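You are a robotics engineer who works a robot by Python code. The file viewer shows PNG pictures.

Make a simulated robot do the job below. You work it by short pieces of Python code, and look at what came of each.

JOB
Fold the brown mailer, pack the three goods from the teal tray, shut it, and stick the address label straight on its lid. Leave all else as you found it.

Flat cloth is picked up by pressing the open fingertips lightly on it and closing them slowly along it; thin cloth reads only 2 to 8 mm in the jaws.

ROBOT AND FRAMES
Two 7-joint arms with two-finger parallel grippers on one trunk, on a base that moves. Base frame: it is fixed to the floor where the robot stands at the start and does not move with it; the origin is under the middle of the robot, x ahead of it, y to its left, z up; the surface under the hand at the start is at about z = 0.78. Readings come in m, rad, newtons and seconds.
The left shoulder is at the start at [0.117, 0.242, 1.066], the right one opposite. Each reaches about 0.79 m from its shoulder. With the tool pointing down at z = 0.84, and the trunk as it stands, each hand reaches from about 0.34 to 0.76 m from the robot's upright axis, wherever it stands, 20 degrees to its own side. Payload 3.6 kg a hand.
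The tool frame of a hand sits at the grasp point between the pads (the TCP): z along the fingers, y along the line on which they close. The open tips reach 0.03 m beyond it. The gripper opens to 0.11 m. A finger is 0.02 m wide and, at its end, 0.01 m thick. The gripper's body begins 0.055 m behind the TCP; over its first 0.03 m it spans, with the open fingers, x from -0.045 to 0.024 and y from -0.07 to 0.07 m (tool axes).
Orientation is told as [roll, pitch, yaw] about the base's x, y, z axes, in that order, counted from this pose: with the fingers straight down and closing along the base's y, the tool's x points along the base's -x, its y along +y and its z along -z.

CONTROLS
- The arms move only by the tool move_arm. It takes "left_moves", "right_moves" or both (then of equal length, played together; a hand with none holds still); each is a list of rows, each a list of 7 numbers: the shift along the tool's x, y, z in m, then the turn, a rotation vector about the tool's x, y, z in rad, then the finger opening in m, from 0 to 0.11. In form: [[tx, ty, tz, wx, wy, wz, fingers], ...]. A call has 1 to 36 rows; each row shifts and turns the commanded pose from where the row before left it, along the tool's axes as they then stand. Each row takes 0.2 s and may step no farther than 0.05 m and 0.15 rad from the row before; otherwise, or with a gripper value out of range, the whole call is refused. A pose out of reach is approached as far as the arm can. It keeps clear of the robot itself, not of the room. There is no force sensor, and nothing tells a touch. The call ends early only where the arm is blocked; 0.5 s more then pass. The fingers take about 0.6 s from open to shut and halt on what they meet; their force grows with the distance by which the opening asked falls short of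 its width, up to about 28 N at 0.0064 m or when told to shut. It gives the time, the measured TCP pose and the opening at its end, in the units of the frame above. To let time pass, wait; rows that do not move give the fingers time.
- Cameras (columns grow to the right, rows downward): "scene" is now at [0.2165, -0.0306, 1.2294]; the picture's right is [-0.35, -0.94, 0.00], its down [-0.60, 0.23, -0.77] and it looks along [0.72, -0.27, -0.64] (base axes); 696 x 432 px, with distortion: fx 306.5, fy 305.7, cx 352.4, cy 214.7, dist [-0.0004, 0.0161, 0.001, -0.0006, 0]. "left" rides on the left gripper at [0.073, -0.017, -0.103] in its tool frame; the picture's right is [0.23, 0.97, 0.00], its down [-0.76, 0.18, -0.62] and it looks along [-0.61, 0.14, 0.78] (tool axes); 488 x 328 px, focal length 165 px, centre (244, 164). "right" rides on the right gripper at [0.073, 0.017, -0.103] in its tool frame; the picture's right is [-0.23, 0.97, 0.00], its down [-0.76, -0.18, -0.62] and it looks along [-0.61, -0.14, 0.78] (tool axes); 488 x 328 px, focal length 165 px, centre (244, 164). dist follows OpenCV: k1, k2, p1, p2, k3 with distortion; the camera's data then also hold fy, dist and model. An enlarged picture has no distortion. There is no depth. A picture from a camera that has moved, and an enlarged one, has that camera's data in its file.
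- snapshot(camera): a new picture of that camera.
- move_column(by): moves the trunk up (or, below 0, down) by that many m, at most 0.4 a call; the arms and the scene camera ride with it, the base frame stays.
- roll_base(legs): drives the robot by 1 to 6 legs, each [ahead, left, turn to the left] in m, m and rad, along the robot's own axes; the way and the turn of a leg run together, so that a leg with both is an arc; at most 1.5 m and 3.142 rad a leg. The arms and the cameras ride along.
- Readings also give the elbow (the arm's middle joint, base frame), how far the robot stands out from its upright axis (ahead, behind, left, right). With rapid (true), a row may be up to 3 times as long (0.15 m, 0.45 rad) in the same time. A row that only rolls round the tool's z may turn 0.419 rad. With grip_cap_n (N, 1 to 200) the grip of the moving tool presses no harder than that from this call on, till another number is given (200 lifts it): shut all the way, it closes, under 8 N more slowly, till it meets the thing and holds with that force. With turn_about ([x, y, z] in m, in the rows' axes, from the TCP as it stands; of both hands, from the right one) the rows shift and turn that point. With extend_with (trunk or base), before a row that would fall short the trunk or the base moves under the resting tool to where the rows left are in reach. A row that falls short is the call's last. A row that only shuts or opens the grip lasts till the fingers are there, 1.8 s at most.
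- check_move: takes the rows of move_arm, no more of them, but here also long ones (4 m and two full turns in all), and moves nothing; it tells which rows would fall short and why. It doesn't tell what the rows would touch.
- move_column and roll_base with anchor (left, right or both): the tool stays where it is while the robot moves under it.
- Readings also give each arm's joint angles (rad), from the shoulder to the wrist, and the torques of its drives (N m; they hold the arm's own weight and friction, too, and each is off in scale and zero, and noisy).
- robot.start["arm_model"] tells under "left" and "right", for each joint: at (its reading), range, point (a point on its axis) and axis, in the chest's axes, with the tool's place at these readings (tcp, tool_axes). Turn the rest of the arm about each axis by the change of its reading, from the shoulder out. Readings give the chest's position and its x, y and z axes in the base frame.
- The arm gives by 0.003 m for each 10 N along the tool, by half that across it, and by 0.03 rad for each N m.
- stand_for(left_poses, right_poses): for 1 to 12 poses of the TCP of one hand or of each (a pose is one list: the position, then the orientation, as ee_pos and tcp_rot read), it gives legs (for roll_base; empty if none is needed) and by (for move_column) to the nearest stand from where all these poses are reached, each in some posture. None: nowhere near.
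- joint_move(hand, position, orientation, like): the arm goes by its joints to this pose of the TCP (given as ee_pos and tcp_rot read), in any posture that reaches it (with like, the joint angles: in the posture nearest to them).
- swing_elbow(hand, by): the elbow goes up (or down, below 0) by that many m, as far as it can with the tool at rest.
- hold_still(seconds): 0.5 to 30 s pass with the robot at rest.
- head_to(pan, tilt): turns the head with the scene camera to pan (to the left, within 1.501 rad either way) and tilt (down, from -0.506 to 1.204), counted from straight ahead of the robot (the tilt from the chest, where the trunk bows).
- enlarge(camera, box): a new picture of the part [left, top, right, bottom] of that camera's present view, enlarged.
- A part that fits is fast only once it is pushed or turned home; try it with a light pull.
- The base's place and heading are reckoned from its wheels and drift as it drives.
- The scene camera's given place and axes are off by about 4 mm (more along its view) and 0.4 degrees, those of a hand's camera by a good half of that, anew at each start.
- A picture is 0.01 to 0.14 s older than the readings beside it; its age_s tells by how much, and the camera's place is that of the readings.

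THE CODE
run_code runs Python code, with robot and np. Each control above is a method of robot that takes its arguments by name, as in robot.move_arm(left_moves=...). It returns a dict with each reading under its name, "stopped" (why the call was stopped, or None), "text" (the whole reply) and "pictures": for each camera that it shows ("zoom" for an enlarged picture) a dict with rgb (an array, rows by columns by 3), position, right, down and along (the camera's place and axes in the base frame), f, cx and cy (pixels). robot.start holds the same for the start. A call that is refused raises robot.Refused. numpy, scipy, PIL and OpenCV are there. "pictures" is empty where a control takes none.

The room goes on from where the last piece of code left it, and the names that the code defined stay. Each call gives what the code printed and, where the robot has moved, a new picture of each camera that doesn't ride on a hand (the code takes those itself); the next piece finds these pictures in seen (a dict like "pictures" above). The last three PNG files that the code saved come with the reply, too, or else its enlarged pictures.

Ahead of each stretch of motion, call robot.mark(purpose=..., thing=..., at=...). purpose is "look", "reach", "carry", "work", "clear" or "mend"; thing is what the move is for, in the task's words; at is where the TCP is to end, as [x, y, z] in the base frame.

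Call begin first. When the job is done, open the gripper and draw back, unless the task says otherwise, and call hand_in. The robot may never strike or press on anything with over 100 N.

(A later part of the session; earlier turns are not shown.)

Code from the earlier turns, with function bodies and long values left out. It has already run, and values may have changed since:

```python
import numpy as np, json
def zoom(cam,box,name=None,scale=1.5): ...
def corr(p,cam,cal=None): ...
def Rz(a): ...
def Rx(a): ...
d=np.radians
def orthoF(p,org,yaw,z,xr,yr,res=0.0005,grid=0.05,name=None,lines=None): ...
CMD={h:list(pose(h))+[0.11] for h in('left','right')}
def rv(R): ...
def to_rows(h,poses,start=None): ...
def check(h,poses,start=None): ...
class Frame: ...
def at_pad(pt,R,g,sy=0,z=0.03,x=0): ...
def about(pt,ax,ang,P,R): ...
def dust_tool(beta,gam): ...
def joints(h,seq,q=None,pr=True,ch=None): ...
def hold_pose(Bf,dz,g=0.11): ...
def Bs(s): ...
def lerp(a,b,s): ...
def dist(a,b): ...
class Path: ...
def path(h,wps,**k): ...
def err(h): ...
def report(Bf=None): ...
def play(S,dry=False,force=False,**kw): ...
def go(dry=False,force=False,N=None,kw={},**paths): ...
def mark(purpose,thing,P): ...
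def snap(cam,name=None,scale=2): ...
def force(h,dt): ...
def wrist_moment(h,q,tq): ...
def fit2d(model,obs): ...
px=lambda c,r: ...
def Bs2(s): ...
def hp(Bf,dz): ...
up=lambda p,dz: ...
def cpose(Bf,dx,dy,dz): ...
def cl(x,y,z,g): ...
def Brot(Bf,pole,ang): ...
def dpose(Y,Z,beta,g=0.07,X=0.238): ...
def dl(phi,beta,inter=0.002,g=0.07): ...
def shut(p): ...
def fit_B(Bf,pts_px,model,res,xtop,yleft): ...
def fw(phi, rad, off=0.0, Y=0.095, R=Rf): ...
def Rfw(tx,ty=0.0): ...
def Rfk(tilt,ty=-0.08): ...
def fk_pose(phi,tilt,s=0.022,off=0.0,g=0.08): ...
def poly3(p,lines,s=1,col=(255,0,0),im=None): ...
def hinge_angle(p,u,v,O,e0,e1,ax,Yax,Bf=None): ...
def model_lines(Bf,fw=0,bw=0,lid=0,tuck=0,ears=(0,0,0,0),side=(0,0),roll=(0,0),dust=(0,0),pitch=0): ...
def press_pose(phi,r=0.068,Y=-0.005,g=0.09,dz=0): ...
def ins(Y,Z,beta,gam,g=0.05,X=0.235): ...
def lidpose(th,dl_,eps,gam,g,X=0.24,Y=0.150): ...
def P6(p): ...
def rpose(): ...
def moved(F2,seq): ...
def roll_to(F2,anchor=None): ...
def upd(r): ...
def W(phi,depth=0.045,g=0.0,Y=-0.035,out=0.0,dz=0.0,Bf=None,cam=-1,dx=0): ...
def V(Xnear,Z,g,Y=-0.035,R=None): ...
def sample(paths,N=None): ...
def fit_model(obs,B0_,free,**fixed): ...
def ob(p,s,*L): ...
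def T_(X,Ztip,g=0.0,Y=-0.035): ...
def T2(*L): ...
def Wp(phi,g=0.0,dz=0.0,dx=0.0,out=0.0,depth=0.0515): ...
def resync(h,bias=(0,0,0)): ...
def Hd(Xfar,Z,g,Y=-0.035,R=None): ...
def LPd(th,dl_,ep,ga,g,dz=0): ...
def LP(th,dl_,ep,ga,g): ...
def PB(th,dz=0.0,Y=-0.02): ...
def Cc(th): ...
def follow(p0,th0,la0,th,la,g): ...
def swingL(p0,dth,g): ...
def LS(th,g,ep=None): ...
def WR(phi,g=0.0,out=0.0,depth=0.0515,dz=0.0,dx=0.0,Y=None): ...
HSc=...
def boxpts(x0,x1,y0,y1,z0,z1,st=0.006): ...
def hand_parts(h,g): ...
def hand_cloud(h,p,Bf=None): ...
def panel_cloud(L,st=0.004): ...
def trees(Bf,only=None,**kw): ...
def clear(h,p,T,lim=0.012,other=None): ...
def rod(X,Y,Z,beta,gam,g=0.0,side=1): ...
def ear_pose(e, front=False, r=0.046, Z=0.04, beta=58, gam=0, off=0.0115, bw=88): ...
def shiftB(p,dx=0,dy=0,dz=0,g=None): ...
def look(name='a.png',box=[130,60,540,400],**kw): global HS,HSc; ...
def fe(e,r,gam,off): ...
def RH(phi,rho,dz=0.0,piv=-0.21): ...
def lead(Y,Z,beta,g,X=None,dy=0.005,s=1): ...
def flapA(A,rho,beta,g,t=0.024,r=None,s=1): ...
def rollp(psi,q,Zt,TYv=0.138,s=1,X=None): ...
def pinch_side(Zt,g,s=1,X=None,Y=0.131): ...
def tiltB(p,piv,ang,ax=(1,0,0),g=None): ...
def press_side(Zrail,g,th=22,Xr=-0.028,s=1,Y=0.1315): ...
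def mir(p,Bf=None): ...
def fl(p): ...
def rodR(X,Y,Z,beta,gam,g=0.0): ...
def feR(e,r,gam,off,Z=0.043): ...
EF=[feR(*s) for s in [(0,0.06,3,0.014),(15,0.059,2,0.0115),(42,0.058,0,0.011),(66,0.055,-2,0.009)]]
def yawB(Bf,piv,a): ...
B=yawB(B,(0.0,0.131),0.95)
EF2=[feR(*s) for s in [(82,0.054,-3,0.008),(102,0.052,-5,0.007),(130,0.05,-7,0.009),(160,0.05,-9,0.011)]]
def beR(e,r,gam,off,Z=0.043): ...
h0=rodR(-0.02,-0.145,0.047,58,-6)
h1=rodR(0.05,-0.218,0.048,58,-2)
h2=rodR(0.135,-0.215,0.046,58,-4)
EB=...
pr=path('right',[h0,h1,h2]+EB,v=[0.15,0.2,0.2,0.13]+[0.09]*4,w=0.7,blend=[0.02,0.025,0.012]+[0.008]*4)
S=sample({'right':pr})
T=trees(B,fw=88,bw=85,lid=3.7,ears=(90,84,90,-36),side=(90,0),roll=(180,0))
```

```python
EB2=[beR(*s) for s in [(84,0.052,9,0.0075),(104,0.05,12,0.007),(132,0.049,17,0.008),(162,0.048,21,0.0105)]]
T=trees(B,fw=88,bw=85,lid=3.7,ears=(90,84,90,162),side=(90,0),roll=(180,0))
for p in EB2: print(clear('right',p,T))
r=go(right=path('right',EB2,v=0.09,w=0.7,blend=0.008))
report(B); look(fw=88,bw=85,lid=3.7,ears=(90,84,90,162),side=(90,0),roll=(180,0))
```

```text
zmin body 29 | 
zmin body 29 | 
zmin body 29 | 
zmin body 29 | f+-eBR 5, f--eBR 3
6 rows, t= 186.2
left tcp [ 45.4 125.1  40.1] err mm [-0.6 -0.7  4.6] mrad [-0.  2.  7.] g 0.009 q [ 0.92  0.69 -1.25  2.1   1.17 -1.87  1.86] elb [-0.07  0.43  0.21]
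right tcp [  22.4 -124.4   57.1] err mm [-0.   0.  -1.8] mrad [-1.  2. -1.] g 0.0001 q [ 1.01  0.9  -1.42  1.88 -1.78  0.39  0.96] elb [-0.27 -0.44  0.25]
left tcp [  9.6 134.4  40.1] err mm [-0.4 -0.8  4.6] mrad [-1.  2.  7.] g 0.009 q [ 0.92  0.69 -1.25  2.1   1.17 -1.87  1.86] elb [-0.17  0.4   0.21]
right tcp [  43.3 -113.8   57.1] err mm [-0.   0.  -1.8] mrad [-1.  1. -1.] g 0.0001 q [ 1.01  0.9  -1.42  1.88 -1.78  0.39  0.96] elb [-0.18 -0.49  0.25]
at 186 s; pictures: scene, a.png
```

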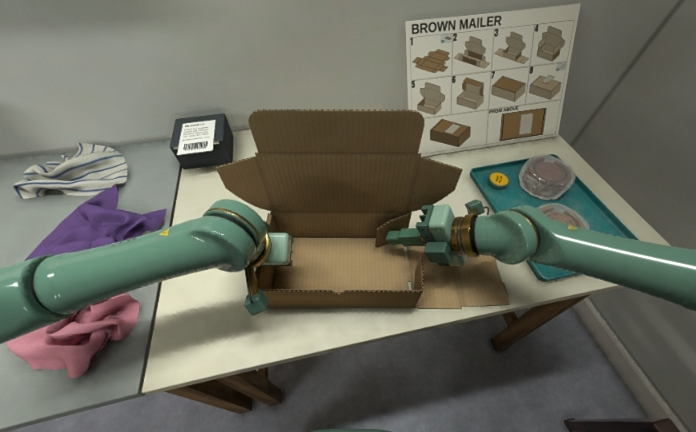

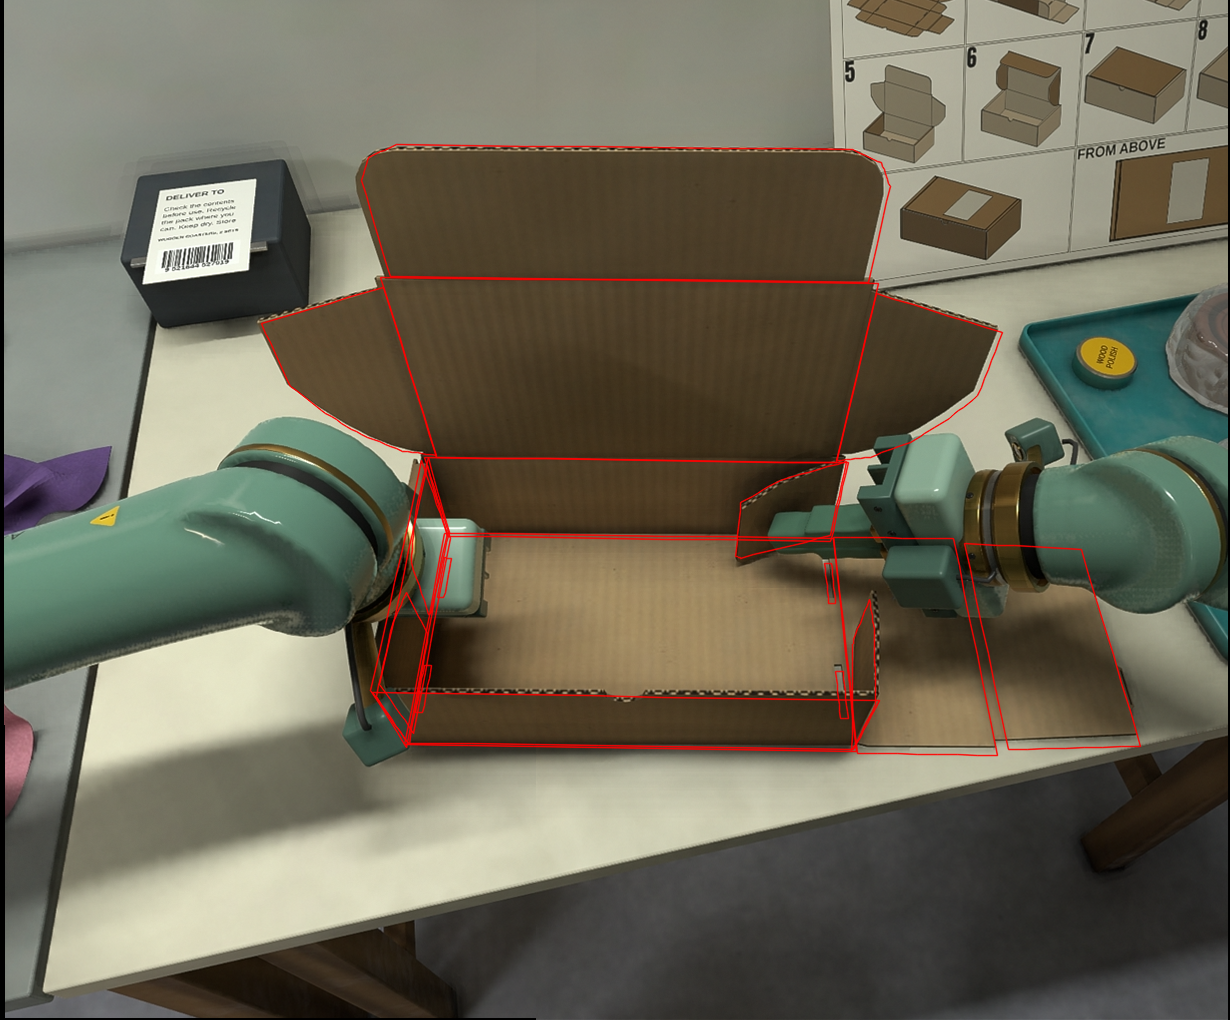

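```python
XL=-0.035
Lbase=tuple(CMD['left'])
def LH(rho,dz=0.0):
    P=B.inv(Lbase[0])+np.array([0,0,0.0055+dz]); R=B.R.T@Lbase[1]
    P,R=about([0,0.136,0],[1,0,0],-d(rho),P,R); return B.pose(P,R,0.0)
pr=path('right',[rodR(0.03,-0.14,0.047,57,14),rodR(0.012,-0.2,0.048,53,8),rodR(XL,-0.334,0.04,42,0)],v=[0.16,0.2,0.2],w=0.6,blend=0.025)
SR=sample({'right':pr})['right']; n1=len(SR)
T=trees(B,fw=88,bw=85,lid=3.7,ears=(90,84,90,80),side=(90,0),roll=(180,0))
for p in SR: print(np.round(B.inv(p[0]+p[1][:,2]*0.03),3),clear('right',p,T))
SL=[Lbase]*(n1-3)+[lerp(Lbase,LH(0),u) for u in (0.4,0.8,1)]+[LH(10*u) for u in (0.12,0.4,0.7,0.92,1.0)]
SR=SR+[SR[-1]]*5
mark('reach','brown mailer: right side flap',SR[-1][0])
r=play({'left':SL,'right':SR})
report(B); look(box=[130,40,560,400]); pR=snap('right','r.png')
```

```text
[ 0.047 -0.101  0.044] zmin body 30 | f+-eBR 1, f--eBR 1
[ 0.035 -0.13   0.046] zmin body 33 | f+-eBR 0, f--eBR 0
[ 0.022 -0.166  0.047] zmin body 38 | 
[ 0.01  -0.205  0.047] zmin body 43 | 
[-0.003 -0.243  0.045] zmin body 47 | 
[-0.017 -0.281  0.043] zmin body 51 | 
[-0.03  -0.319  0.041] zmin body 55 | 
[-0.035 -0.334  0.04 ] zmin body 56 | 
13 rows, t= 189.9
left tcp [ 45.7 131.1  39.5] err mm [-1.8 -1.6 -1. ] mrad [ 4.  3. -0.] g 0.009 q [ 0.86  0.8  -1.18  2.13  1.11 -1.6   1.72] elb [-0.09  0.46  0.21]
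right tcp [-109.5 -341.3   61.8] err mm [-1.6 -0.4 -0.5] mrad [ 1.  1. -2.] g 0.0001 q [ 0.96  1.41 -1.31  1.79 -1.26  1.1  -0.32] elb [-0.39 -0.49  0.34]
left tcp [  8.6 140.4  39.5] err mm [-1.4 -2.  -1. ] mrad [ 3.  3. -0.] g 0.009 q [ 0.86  0.8  -1.18  2.13  1.11 -1.6   1.72] elb [-0.19  0.43  0.21]
right tcp [ -36.5 -354.8   61.8] err mm [-1.5 -0.8 -0.5] mrad [ 1.  1. -2.] g 0.0001 q [ 0.96  1.41 -1.31  1.79 -1.26  1.1  -0.32] elb [-0.28 -0.56  0.34]
at 190 s; pictures: scene, a.png, r.png
```

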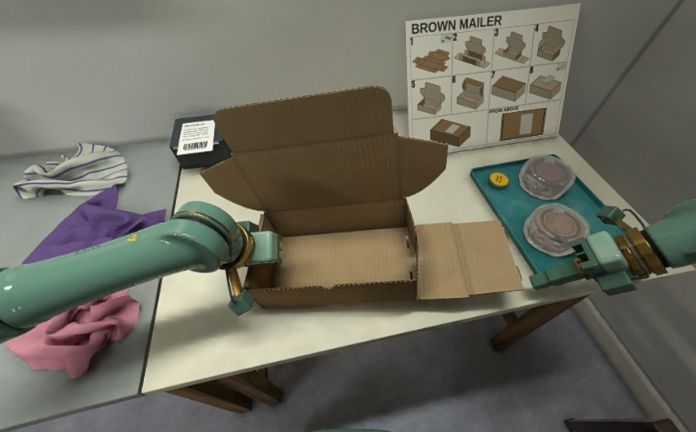

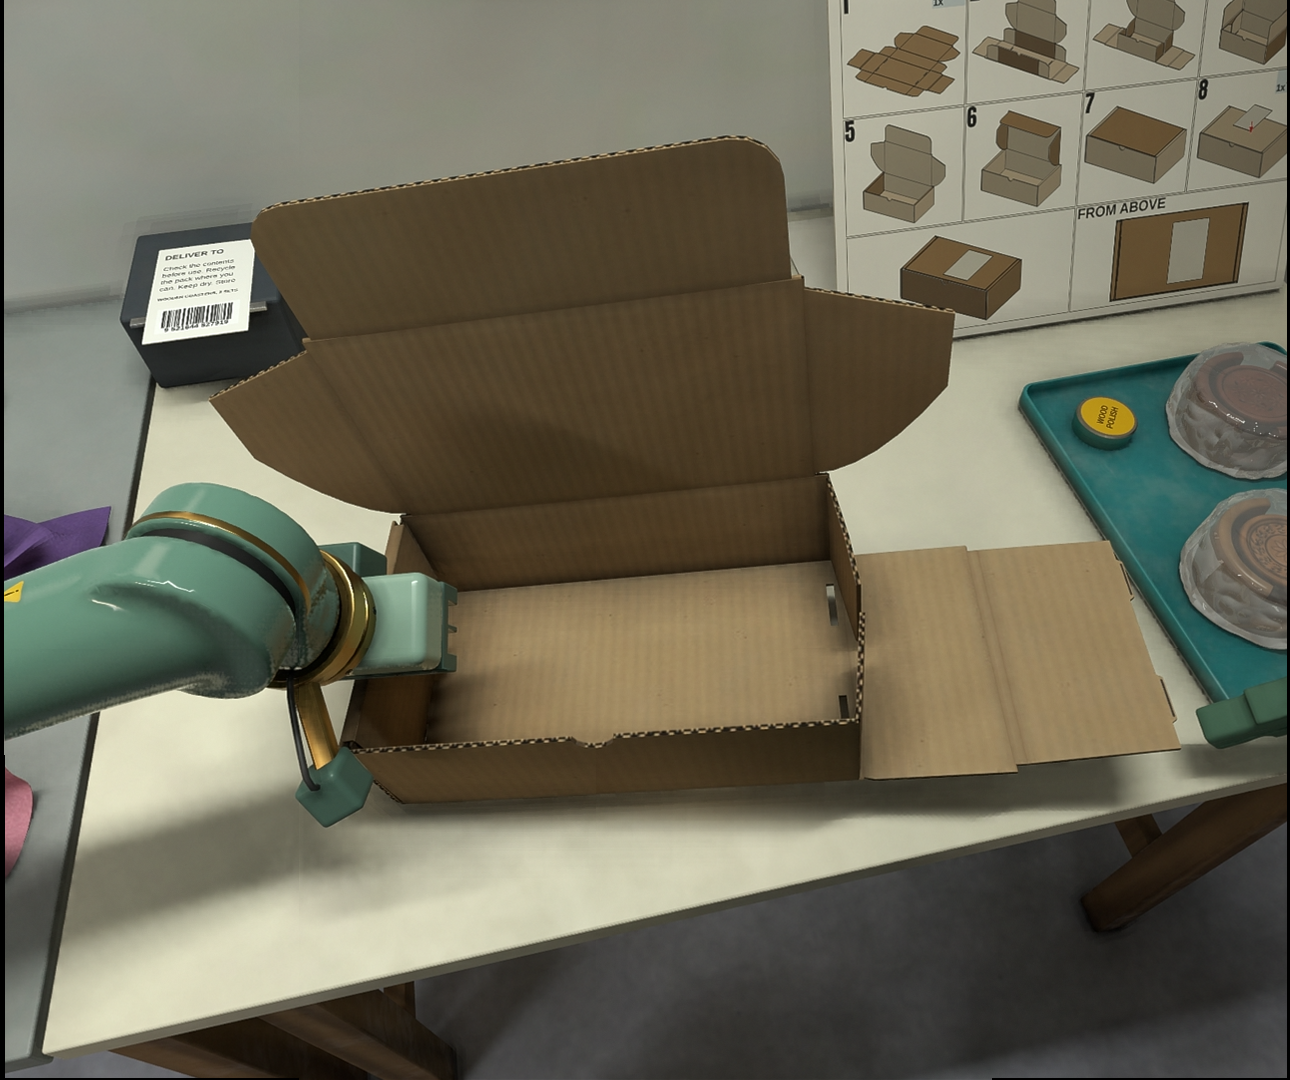

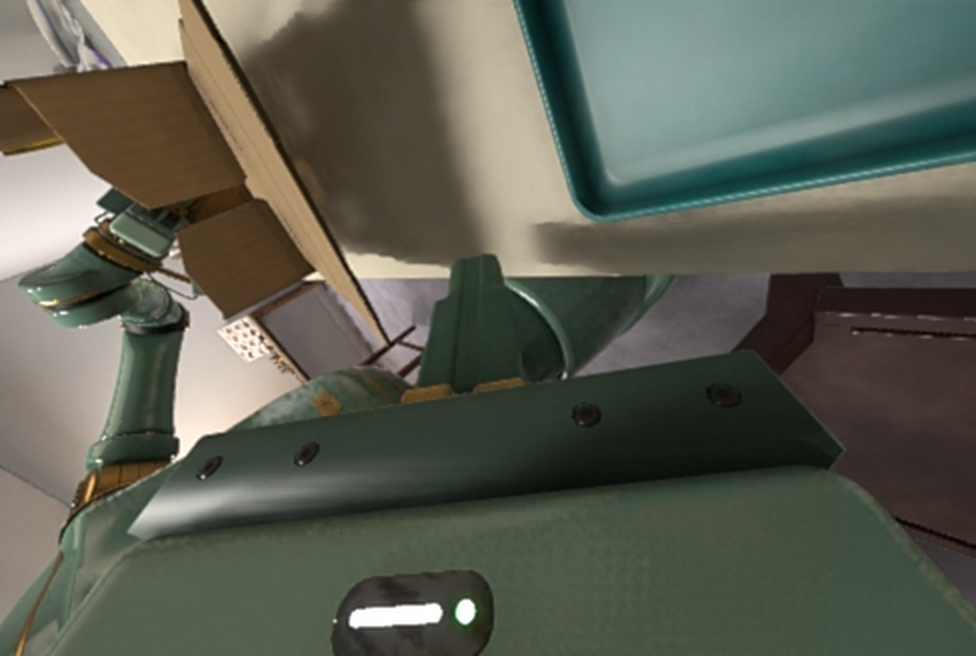

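```python
pRc=corr(pR,'right')
for n,a,b in (('flap front',(1180,748),(388,343)),('FR top tip',(864,613),(178,235)),('BR top tip',(857,556),(148,209)),('FR corner',(861,780),(316,270)),('BR corner',(828,561),(186,62))):
    print(n,end=' '); T2((HSc,1,*a),(pRc,2,*b))
```

```text
flap front [ -64.1 -294.8   77. ] [[-0.2, -0.2], [0.1, 0.1]]
FR top tip [  -6.4 -127.5  112.7] [[0.3, 2.4], [-1.2, -0.6]]
BR top tip [  18.1 -125.6  119.8] [[0.9, 14.5], [-8.8, -3.8]]
FR corner [ -71.9 -128.9   48. ] [[-0.9, -2.0], [0.6, 0.4]]
BR corner [  75.5 -124.6   46.9] [[-0.0, -0.6], [0.4, 0.3]]
at 190 s; pictures: none, as the robot has not moved
```

```python
B=yawB(B,(0.0,0.131),0.4)
def leadR(Y,Z,beta,g,dy=0.005): return fl(lead(Y,Z+0.001,beta,g,dy=dy,s=-1))
def flapR(A,rho,beta,g,t=0.024,r=None):
    H=np.array([-0.136+0.2705*np.cos(d(rho))-0.001,0.0015+0.2705*np.sin(d(rho))])
    e=np.array([np.cos(d(A)),np.sin(d(A))]); n=np.array([np.sin(d(A)),-np.cos(d(A))])
    if r is None:
        E=H+0.1675*e+0.0015*n; C=E-t*np.array([np.sin(d(beta)),np.cos(d(beta))])
    else: C=H+r*e+0.0015*n
    return leadR(C[0],C[1],beta,g,dy=0.01)
RA=[flapR(9,10,45,0,0.021),flapR(17,7,45,0,0.023),flapR(26,3.7,46,0,0.025),flapR(35,1,48,0,0.026),flapR(45,0,52,0.008,r=0.141),flapR(56,0,58,0.026,r=0.137)]
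LA=[tuple(CMD['left']),LH(7),LH(3.7),LH(1),LH(0,-0.002),LH(0,-0.004)]
for p in RA: print(np.round(B.inv(p[0]+p[1][:,2]*0.03),4))
R0=tuple(CMD['right'])
SR=[lerp(R0,RA[0],u) for u in (0.25,0.7,1.0)]; SL=[LA[0]]*3
for k in range(5):
    for u in (0.5,1.0) if k<4 else (0.45,0.85,1.0):
        SL.append(lerp(LA[k],LA[k+1],u)); SR.append(lerp(RA[k],RA[k+1],u))
mark('work','brown mailer: right side flap',SR[-1][0])
r=play({'left':SL,'right':SR})
report(B); look(fw=88,bw=85,lid=3.7,ears=(90,86,90,83),side=(90,52),roll=(180,10)); pR=snap('right','r.png')
```

```text
[-0.035  -0.2873  0.0523]
[-0.035  -0.2829  0.0597]
[-0.035  -0.2731  0.0675]
[-0.035  -0.2589  0.0772]
[-0.035  -0.2429  0.0901]
[-0.035  -0.2235  0.0957]
14 rows, t= 193.2
left tcp [ 44.8 126.2  40.4] err mm [-1.2  0.4  3.4] mrad [4. 1. 1.] g 0.009 q [ 0.92  0.69 -1.25  2.1   1.17 -1.88  1.85] elb [-0.07  0.43  0.21]
right tcp [ -82.  -239.   109.7] err mm [-0.3  0.3 -1.9] mrad [1. 3. 2.] g 0.0255 q [ 0.92  1.31 -1.23  1.93 -1.07  0.98 -0.22] elb [-0.37 -0.49  0.32]
left tcp [  8.8 135.3  40.4] err mm [-1.2  0.1  3.4] mrad [4. 2. 1.] g 0.009 q [ 0.92  0.69 -1.25  2.1   1.17 -1.88  1.85] elb [-0.17  0.4   0.21]
right tcp [ -35.4 -248.7  109.7] err mm [-0.4  0.3 -1.9] mrad [1. 3. 2.] g 0.0255 q [ 0.92  1.31 -1.23  1.93 -1.07  0.98 -0.22] elb [-0.26 -0.56  0.32]
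at 193 s; pictures: scene, a.png, r.png
```

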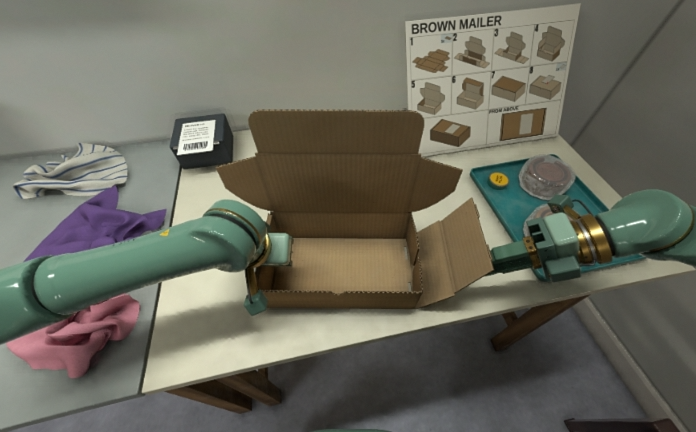

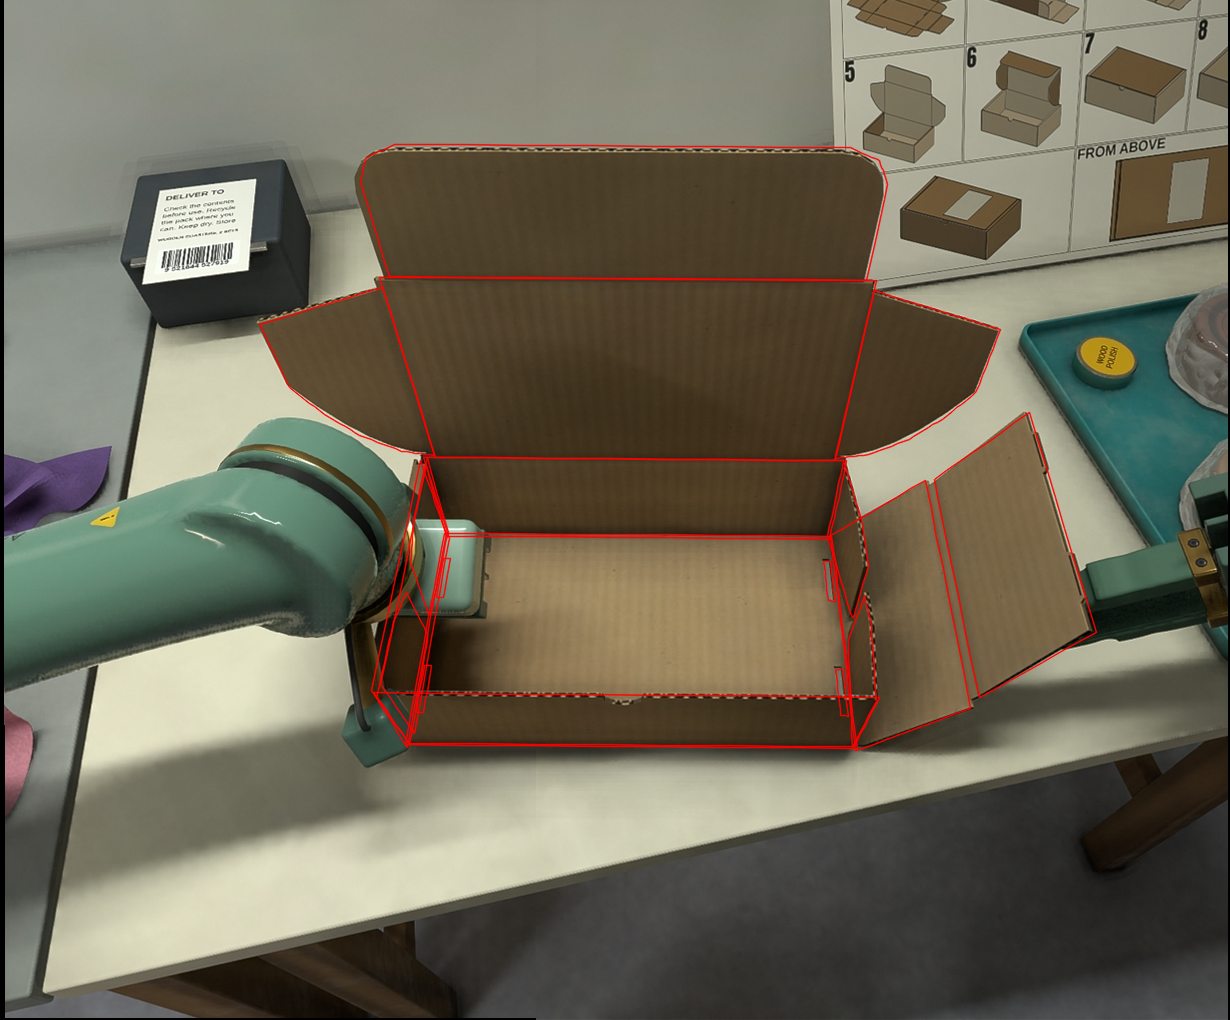

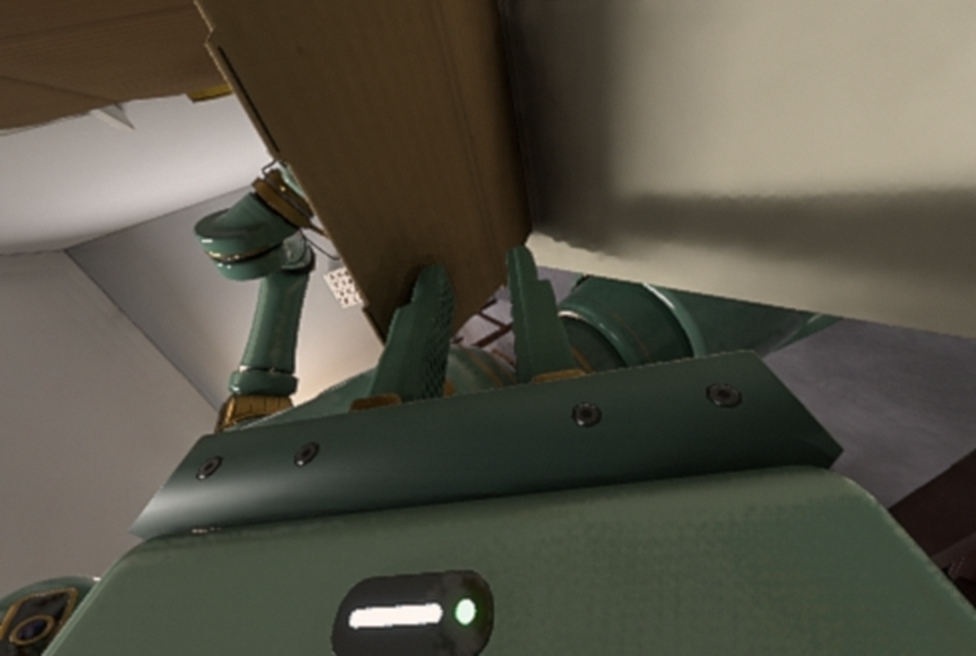

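```python
def rollR(psi,q,Zt,TYv=0.1375): return up(fl(rollp(psi,q,Zt,TYv=TYv,s=-1)),0.0005)
WP=[flapR(67,0,64,0.042,r=0.134),leadR(0.147,0.121,69,0.058,dy=0),rollR(30,0.039,0.066),rollR(48,0.045,0.064),rollR(68,0.05,0.061),rollR(90,0.053,0.058)]
SR=sample({'right':path('right',WP,v=0.08,w=0.5,blend=0.006)})['right']
T=trees(B,only=['lid','dR','bw','fw'],fw=88,bw=85,lid=3.7)
print([clear('right',p,T) for p in SR[::2]])
r=play({'right':SR})
report(B); look(fw=88,bw=85,lid=3.7,ears=(90,90,90,90),side=(90,89),roll=(180,90)); pR=snap('right','r.png')
```

```text
['zmin body 79 | ', 'zmin body 68 | ', 'zmin body 60 | ', 'zmin body 63 | ', 'zmin body 81 | ', 'zmin body 96 | ', 'zmin body 109 | ', 'zmin body 117 | ']
15 rows, t= 196.8
left tcp [ 44.6 126.2  40.4] err mm [-1.4  0.5  3.4] mrad [ 4.  0. -1.] g 0.009 q [ 0.92  0.69 -1.25  2.11  1.17 -1.88  1.85] elb [-0.07  0.43  0.21]
right tcp [ -53.5 -114.7  100.8] err mm [ 0.4 -0.2 -0.4] mrad [ 4. -3. -3.] g 0.0696 q [ 1.48  0.87 -1.7   2.15 -2.04  1.07  0.99] elb [-0.22 -0.44  0.33]
left tcp [  8.6 135.3  40.4] err mm [-1.5  0.2  3.4] mrad [ 4.  1. -1.] g 0.009 q [ 0.92  0.69 -1.25  2.11  1.17 -1.88  1.85] elb [-0.17  0.4   0.21]
right tcp [ -34.6 -121.2  100.8] err mm [ 0.4 -0.1 -0.4] mrad [ 5. -2. -3.] g 0.0696 q [ 1.48  0.87 -1.7   2.15 -2.04  1.07  0.99] elb [-0.13 -0.48  0.33]
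at 197 s; pictures: scene, a.png, r.png
```

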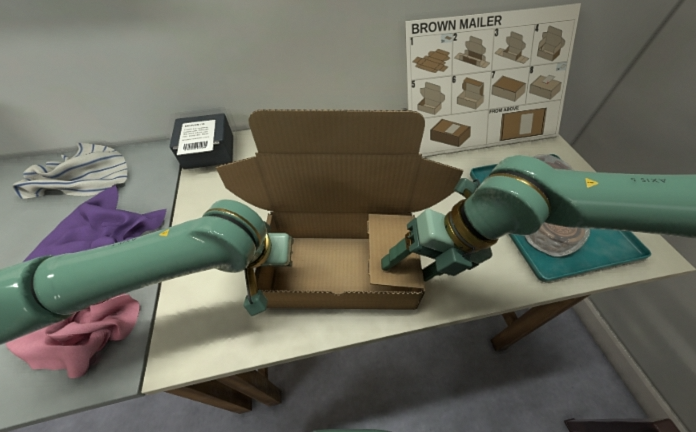

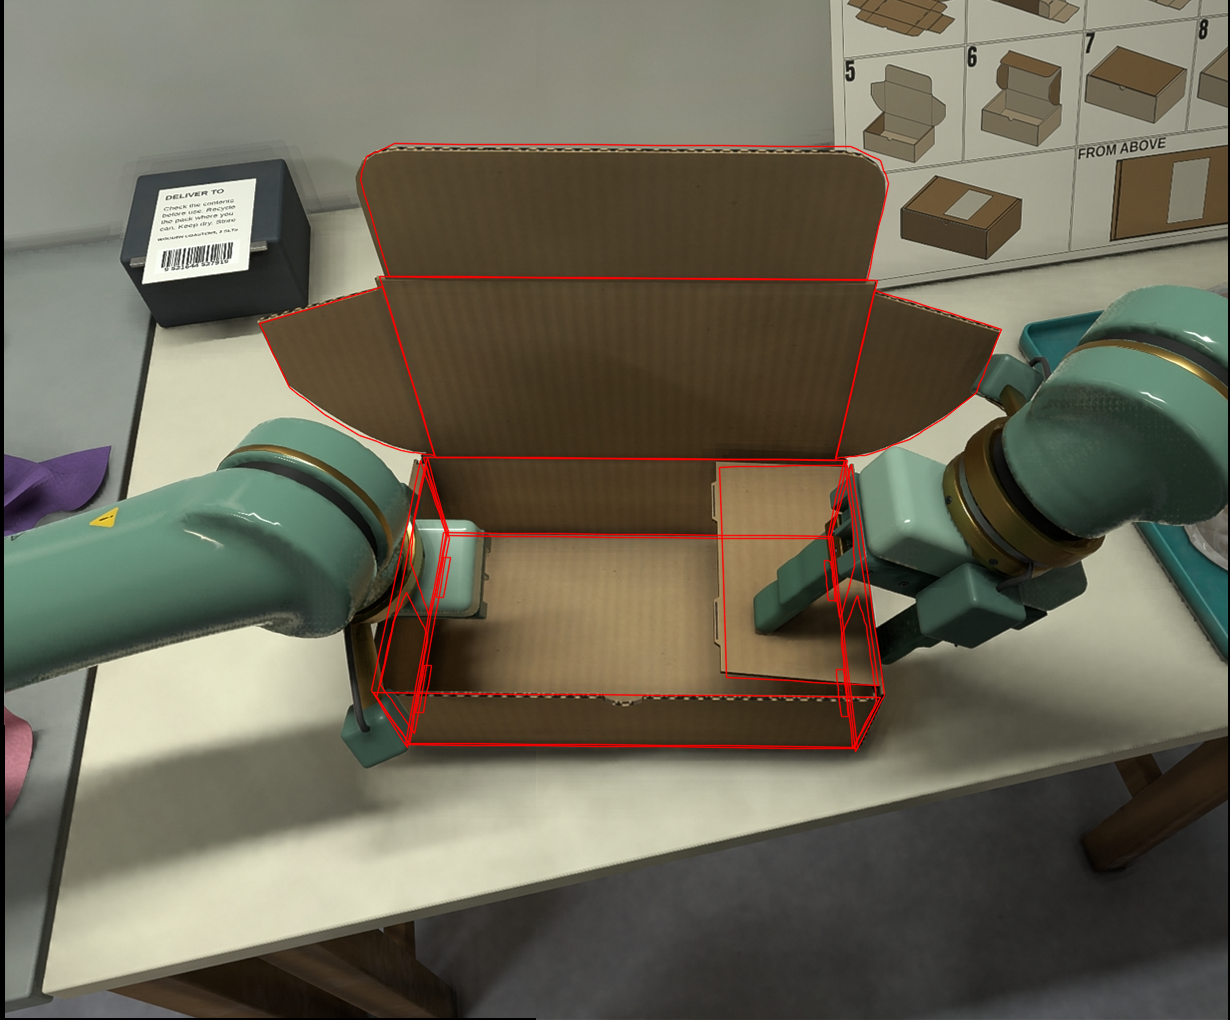

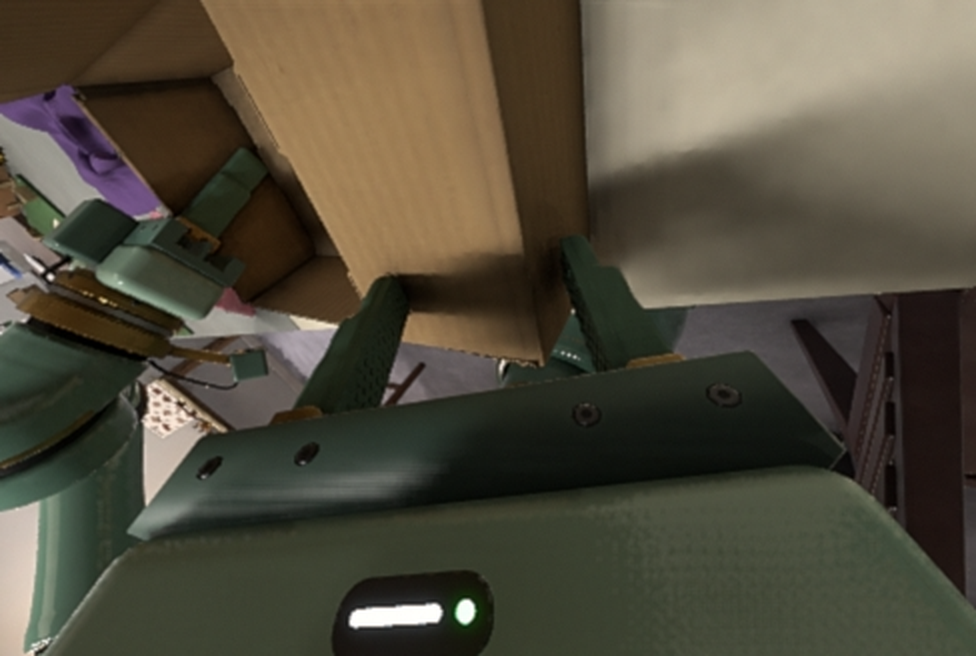

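```python
B=yawB(B,(0.0,0.131),0.3); B=Frame(B.p([0,0.001,0]),B.yaw)
def trailR(Zt,beta,g,TYv=0.1365):
    L=np.array([TYv-g*np.cos(d(beta)),Zt+g*np.sin(d(beta))]); return fl(lead(L[0],L[1],beta,g,dy=0.0,s=-1))
WP=[rollR(108,0.056,0.052),rollR(125,0.059,0.044),rollR(141,0.062,0.035),rollR(155,0.064,0.028,TYv=0.137)]
SR=sample({'right':path('right',WP,v=0.06,w=0.45,blend=0.004)})['right']
def withg(p,g): return (p[0],p[1],g)
SR+=[trailR(0.0275,1.5,0.029),trailR(0.028,4.5,0.020),withg(trailR(0.028,6.5,0.0145),0.008),withg(trailR(0.028,4,0.012),0.0),withg(trailR(0.028,1,0.0102),0.0),withg(trailR(0.028,0,0.0098),0.0)]
for p in SR: print(np.round(B.inv(p[0]+p[1][:,2]*0.03),4),round(p[2],4),round(np.degrees(np.arcsin((B.R.T@p[1])[1,2])),1),clear('right',p,T))
mark('work','brown mailer: right inner wall',SR[-1][0])
r=play({'right':SR})
report(B); look(); Z2=corr(zoom('right',[150,0,350,190],'b.png',2),'right'); Z1=corr(zoom('left',[0,0,200,134],'c.png',2),'left')
```

```text
[-0.036  -0.1075  0.0724] 0.0684 26.2 zmin body 118 | 
[-0.0354 -0.1068  0.0667] 0.0668 21.5 zmin body 120 | 
[-0.035  -0.1067  0.0602] 0.0644 16.6 zmin body 122 | 
[-0.035 -0.108  0.052] 0.0604 11.7 zmin body 121 | 
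[-0.035  -0.111   0.0421] 0.0534 6.8 zmin body 118 | 
[-0.035  -0.1158  0.0323] 0.0428 2.1 zmin body 115 | 
[-0.035  -0.1181  0.0286] 0.0377 0.2 zmin body 113 | 
[-0.035  -0.122   0.0279] 0.029 1.5 zmin body 111 | 
[-0.035  -0.1265  0.0288] 0.02 4.5 zmin body 108 | 
[-0.035  -0.1293  0.0288] 0.008 6.5 zmin body 105 | 
[-0.035  -0.1305  0.0284] 0.0 4.0 zmin body 108 | 
[-0.035  -0.1314  0.0281] 0.0 1.0 zmin body 112 | 
[-0.035  -0.1316  0.028 ] 0.0 0.0 zmin body 113 | 
13 rows, t= 200.1
left tcp [ 44.6 126.2  40.4] err mm [-1.4  0.5  3.4] mrad [ 7.  2. -0.] g 0.009 q [ 0.92  0.69 -1.25  2.1   1.18 -1.89  1.86] elb [-0.07  0.43  0.21]
right tcp [ -54.4 -123.6   59.8] err mm [0.3 0.6 1.8] mrad [ 1. -1. -6.] g 0.0089 q [ 1.63  0.56 -1.93  2.03 -2.27  1.48  1.12] elb [-0.15 -0.38  0.35]
left tcp [  8.6 134.3  40.4] err mm [-1.5  0.2  3.4] mrad [ 7.  4. -0.] g 0.009 q [ 0.92  0.69 -1.25  2.1   1.18 -1.89  1.86] elb [-0.17  0.4   0.21]
right tcp [ -34.9 -130.9   59.8] err mm [0.1 0.7 1.8] mrad [ 1. -1. -6.] g 0.0089 q [ 1.63  0.56 -1.93  2.03 -2.27  1.48  1.12] elb [-0.07 -0.4   0.35]
at 200 s; pictures: scene, a.png, b.png, c.png
```

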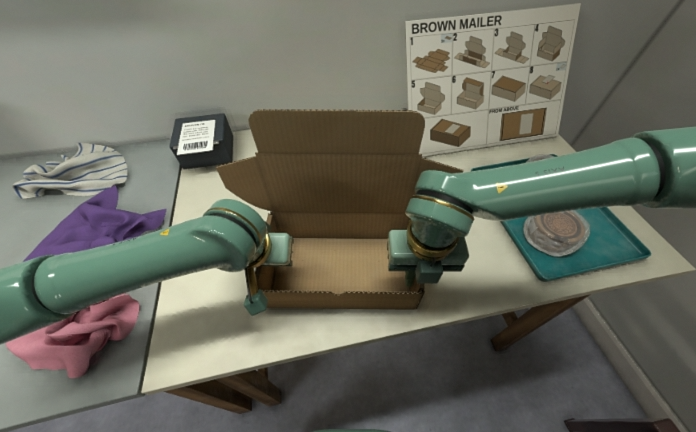

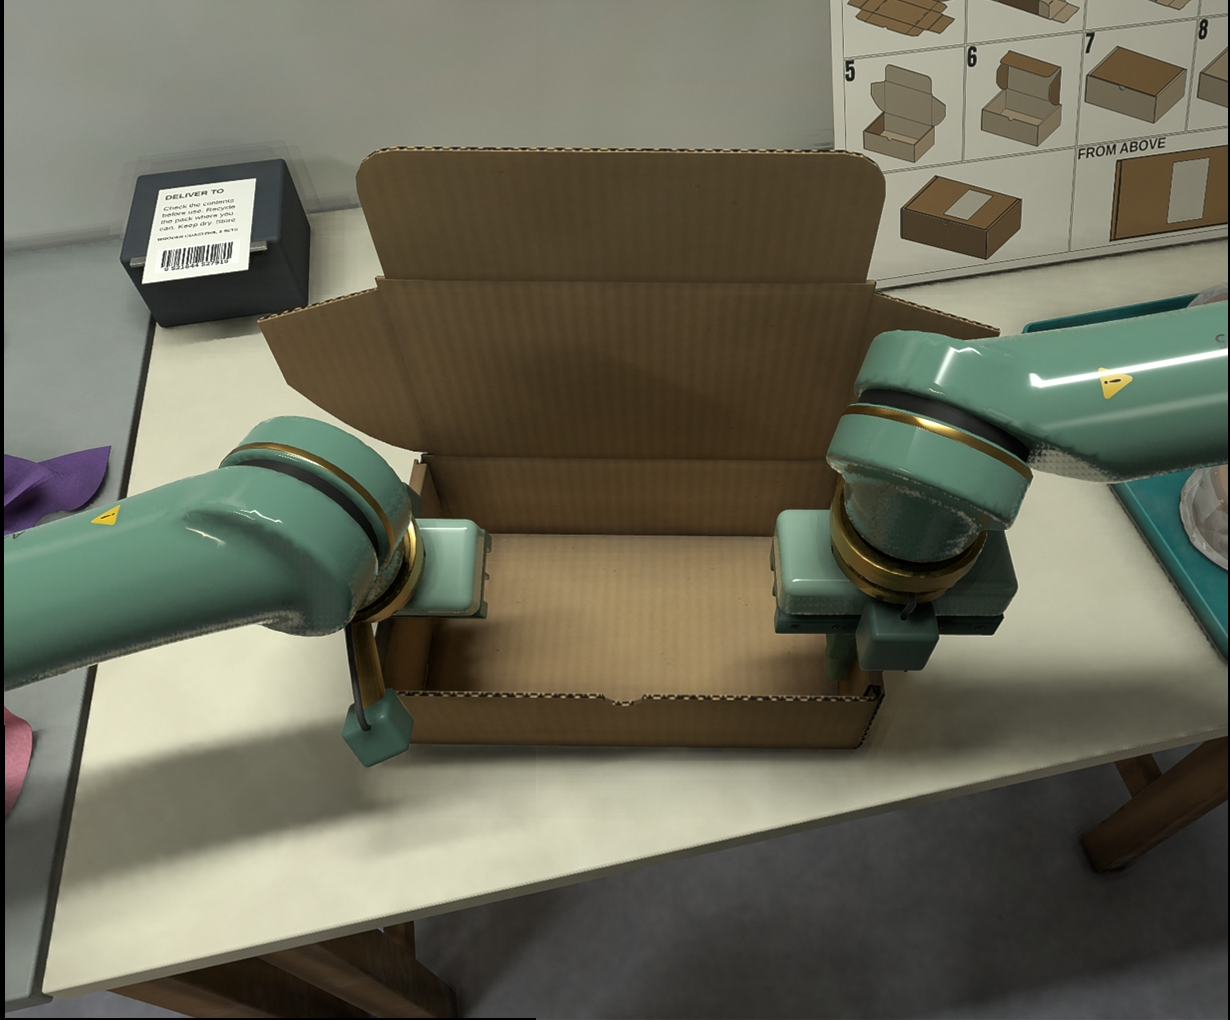

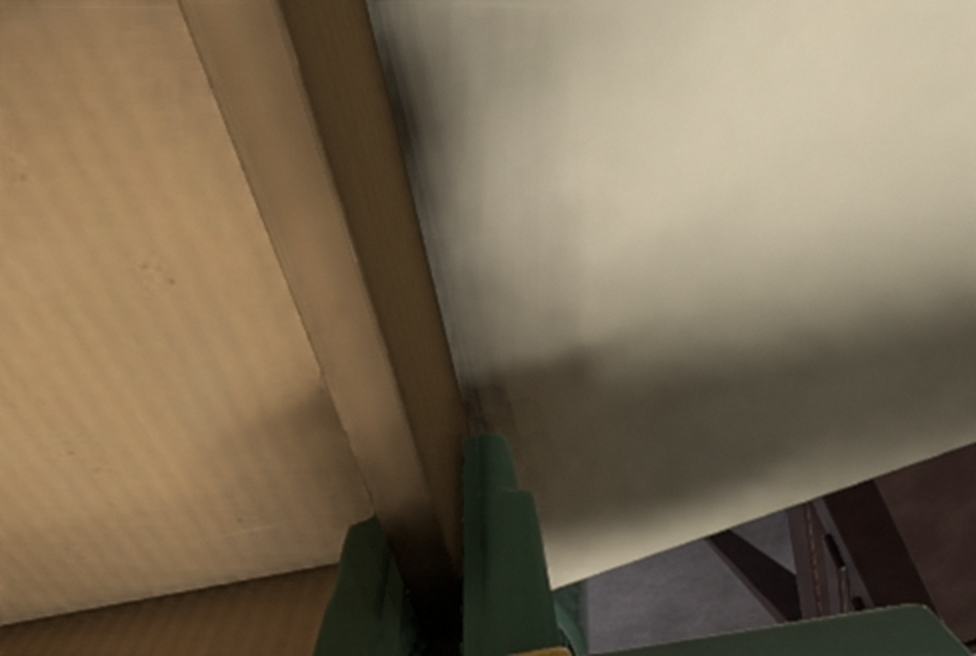

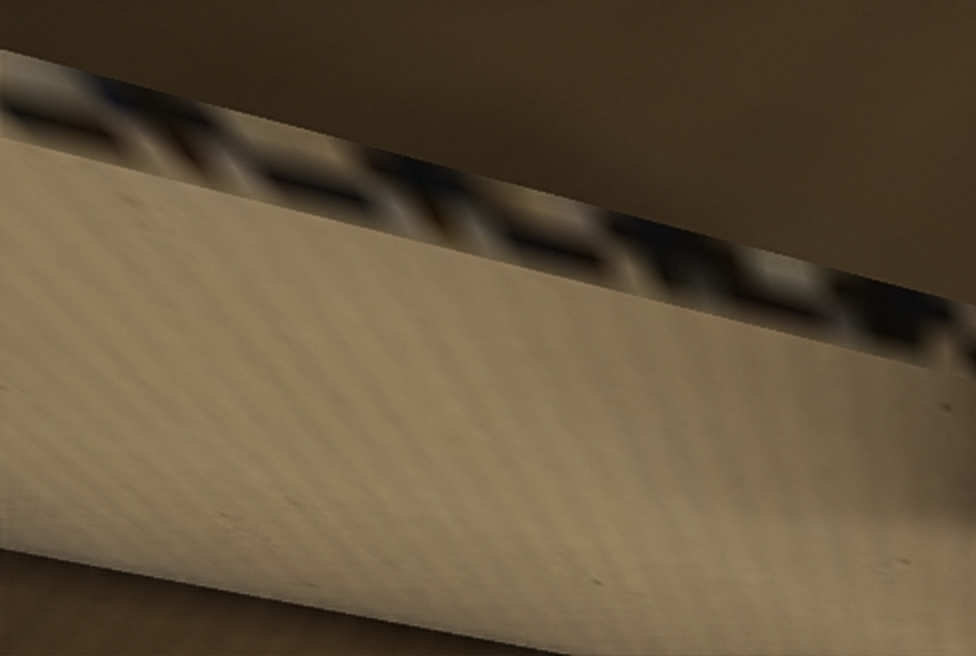

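```python
R0=tuple(CMD['right'])
pp=fl(press_side(0.0815,0.014,s=-1,Xr=-0.042,Y=0.131))
pr=path('right',[fl(press_side(0.094,0.014,th=19,s=-1,Xr=-0.045,Y=0.131)),pp],v=[0.08,0.04],w=0.6,blend=0.005)
SR=[shiftB(R0,0,0,0.0005,0.014)]+[withg(p,0.014) for p in sample({'right':pr})['right']]
SR+=[shiftB(pp,0,0,-0.002,0.0),shiftB(pp,0,0,-0.0035,0.0),shiftB(pp,0,0,-0.004,0.0)]
T=trees(B,only=['lid','dR','bw','fw','base'],fw=88,bw=85,lid=3.7); print([clear('right',p,T) for p in SR[::2]])
r=play({'right':SR})
report(B); look(); Z2=corr(zoom('right',[150,0,350,190],'b.png',2),'right')
```

```text
['zmin body 114 | ', 'zmin body 103 | ', 'zmin body 85 | body-fw 12', 'zmin body 74 | body-fw 10, f+-base 6, f--base 5', 'zmin body 70 | body-fw 9, f+-base 1, f--base 2']
10 rows, t= 202.5
left tcp [ 44.5 126.2  40.4] err mm [-1.5  0.5  3.4] mrad [7. 4. 1.] g 0.009 q [ 0.92  0.69 -1.25  2.1   1.18 -1.88  1.85] elb [-0.07  0.43  0.21]
right tcp [ -22.7 -131.2   44. ] err mm [-3.2  0.1  8.5] mrad [ 1. 22. -5.] g 0.0092 q [ 1.61  0.53 -2.04  2.09 -2.76  1.48  1.38] elb [-0.15 -0.37  0.34]
left tcp [  8.5 134.2  40.4] err mm [-1.6  0.1  3.4] mrad [6. 5. 1.] g 0.009 q [ 0.92  0.69 -1.25  2.1   1.18 -1.88  1.85] elb [-0.17  0.4   0.21]
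right tcp [  -2.3 -131.6   44. ] err mm [-3.1 -0.6  8.5] mrad [-4. 22. -5.] g 0.0092 q [ 1.61  0.53 -2.04  2.09 -2.76  1.48  1.38] elb [-0.07 -0.39  0.34]
at 203 s; pictures: scene, a.png, b.png
```

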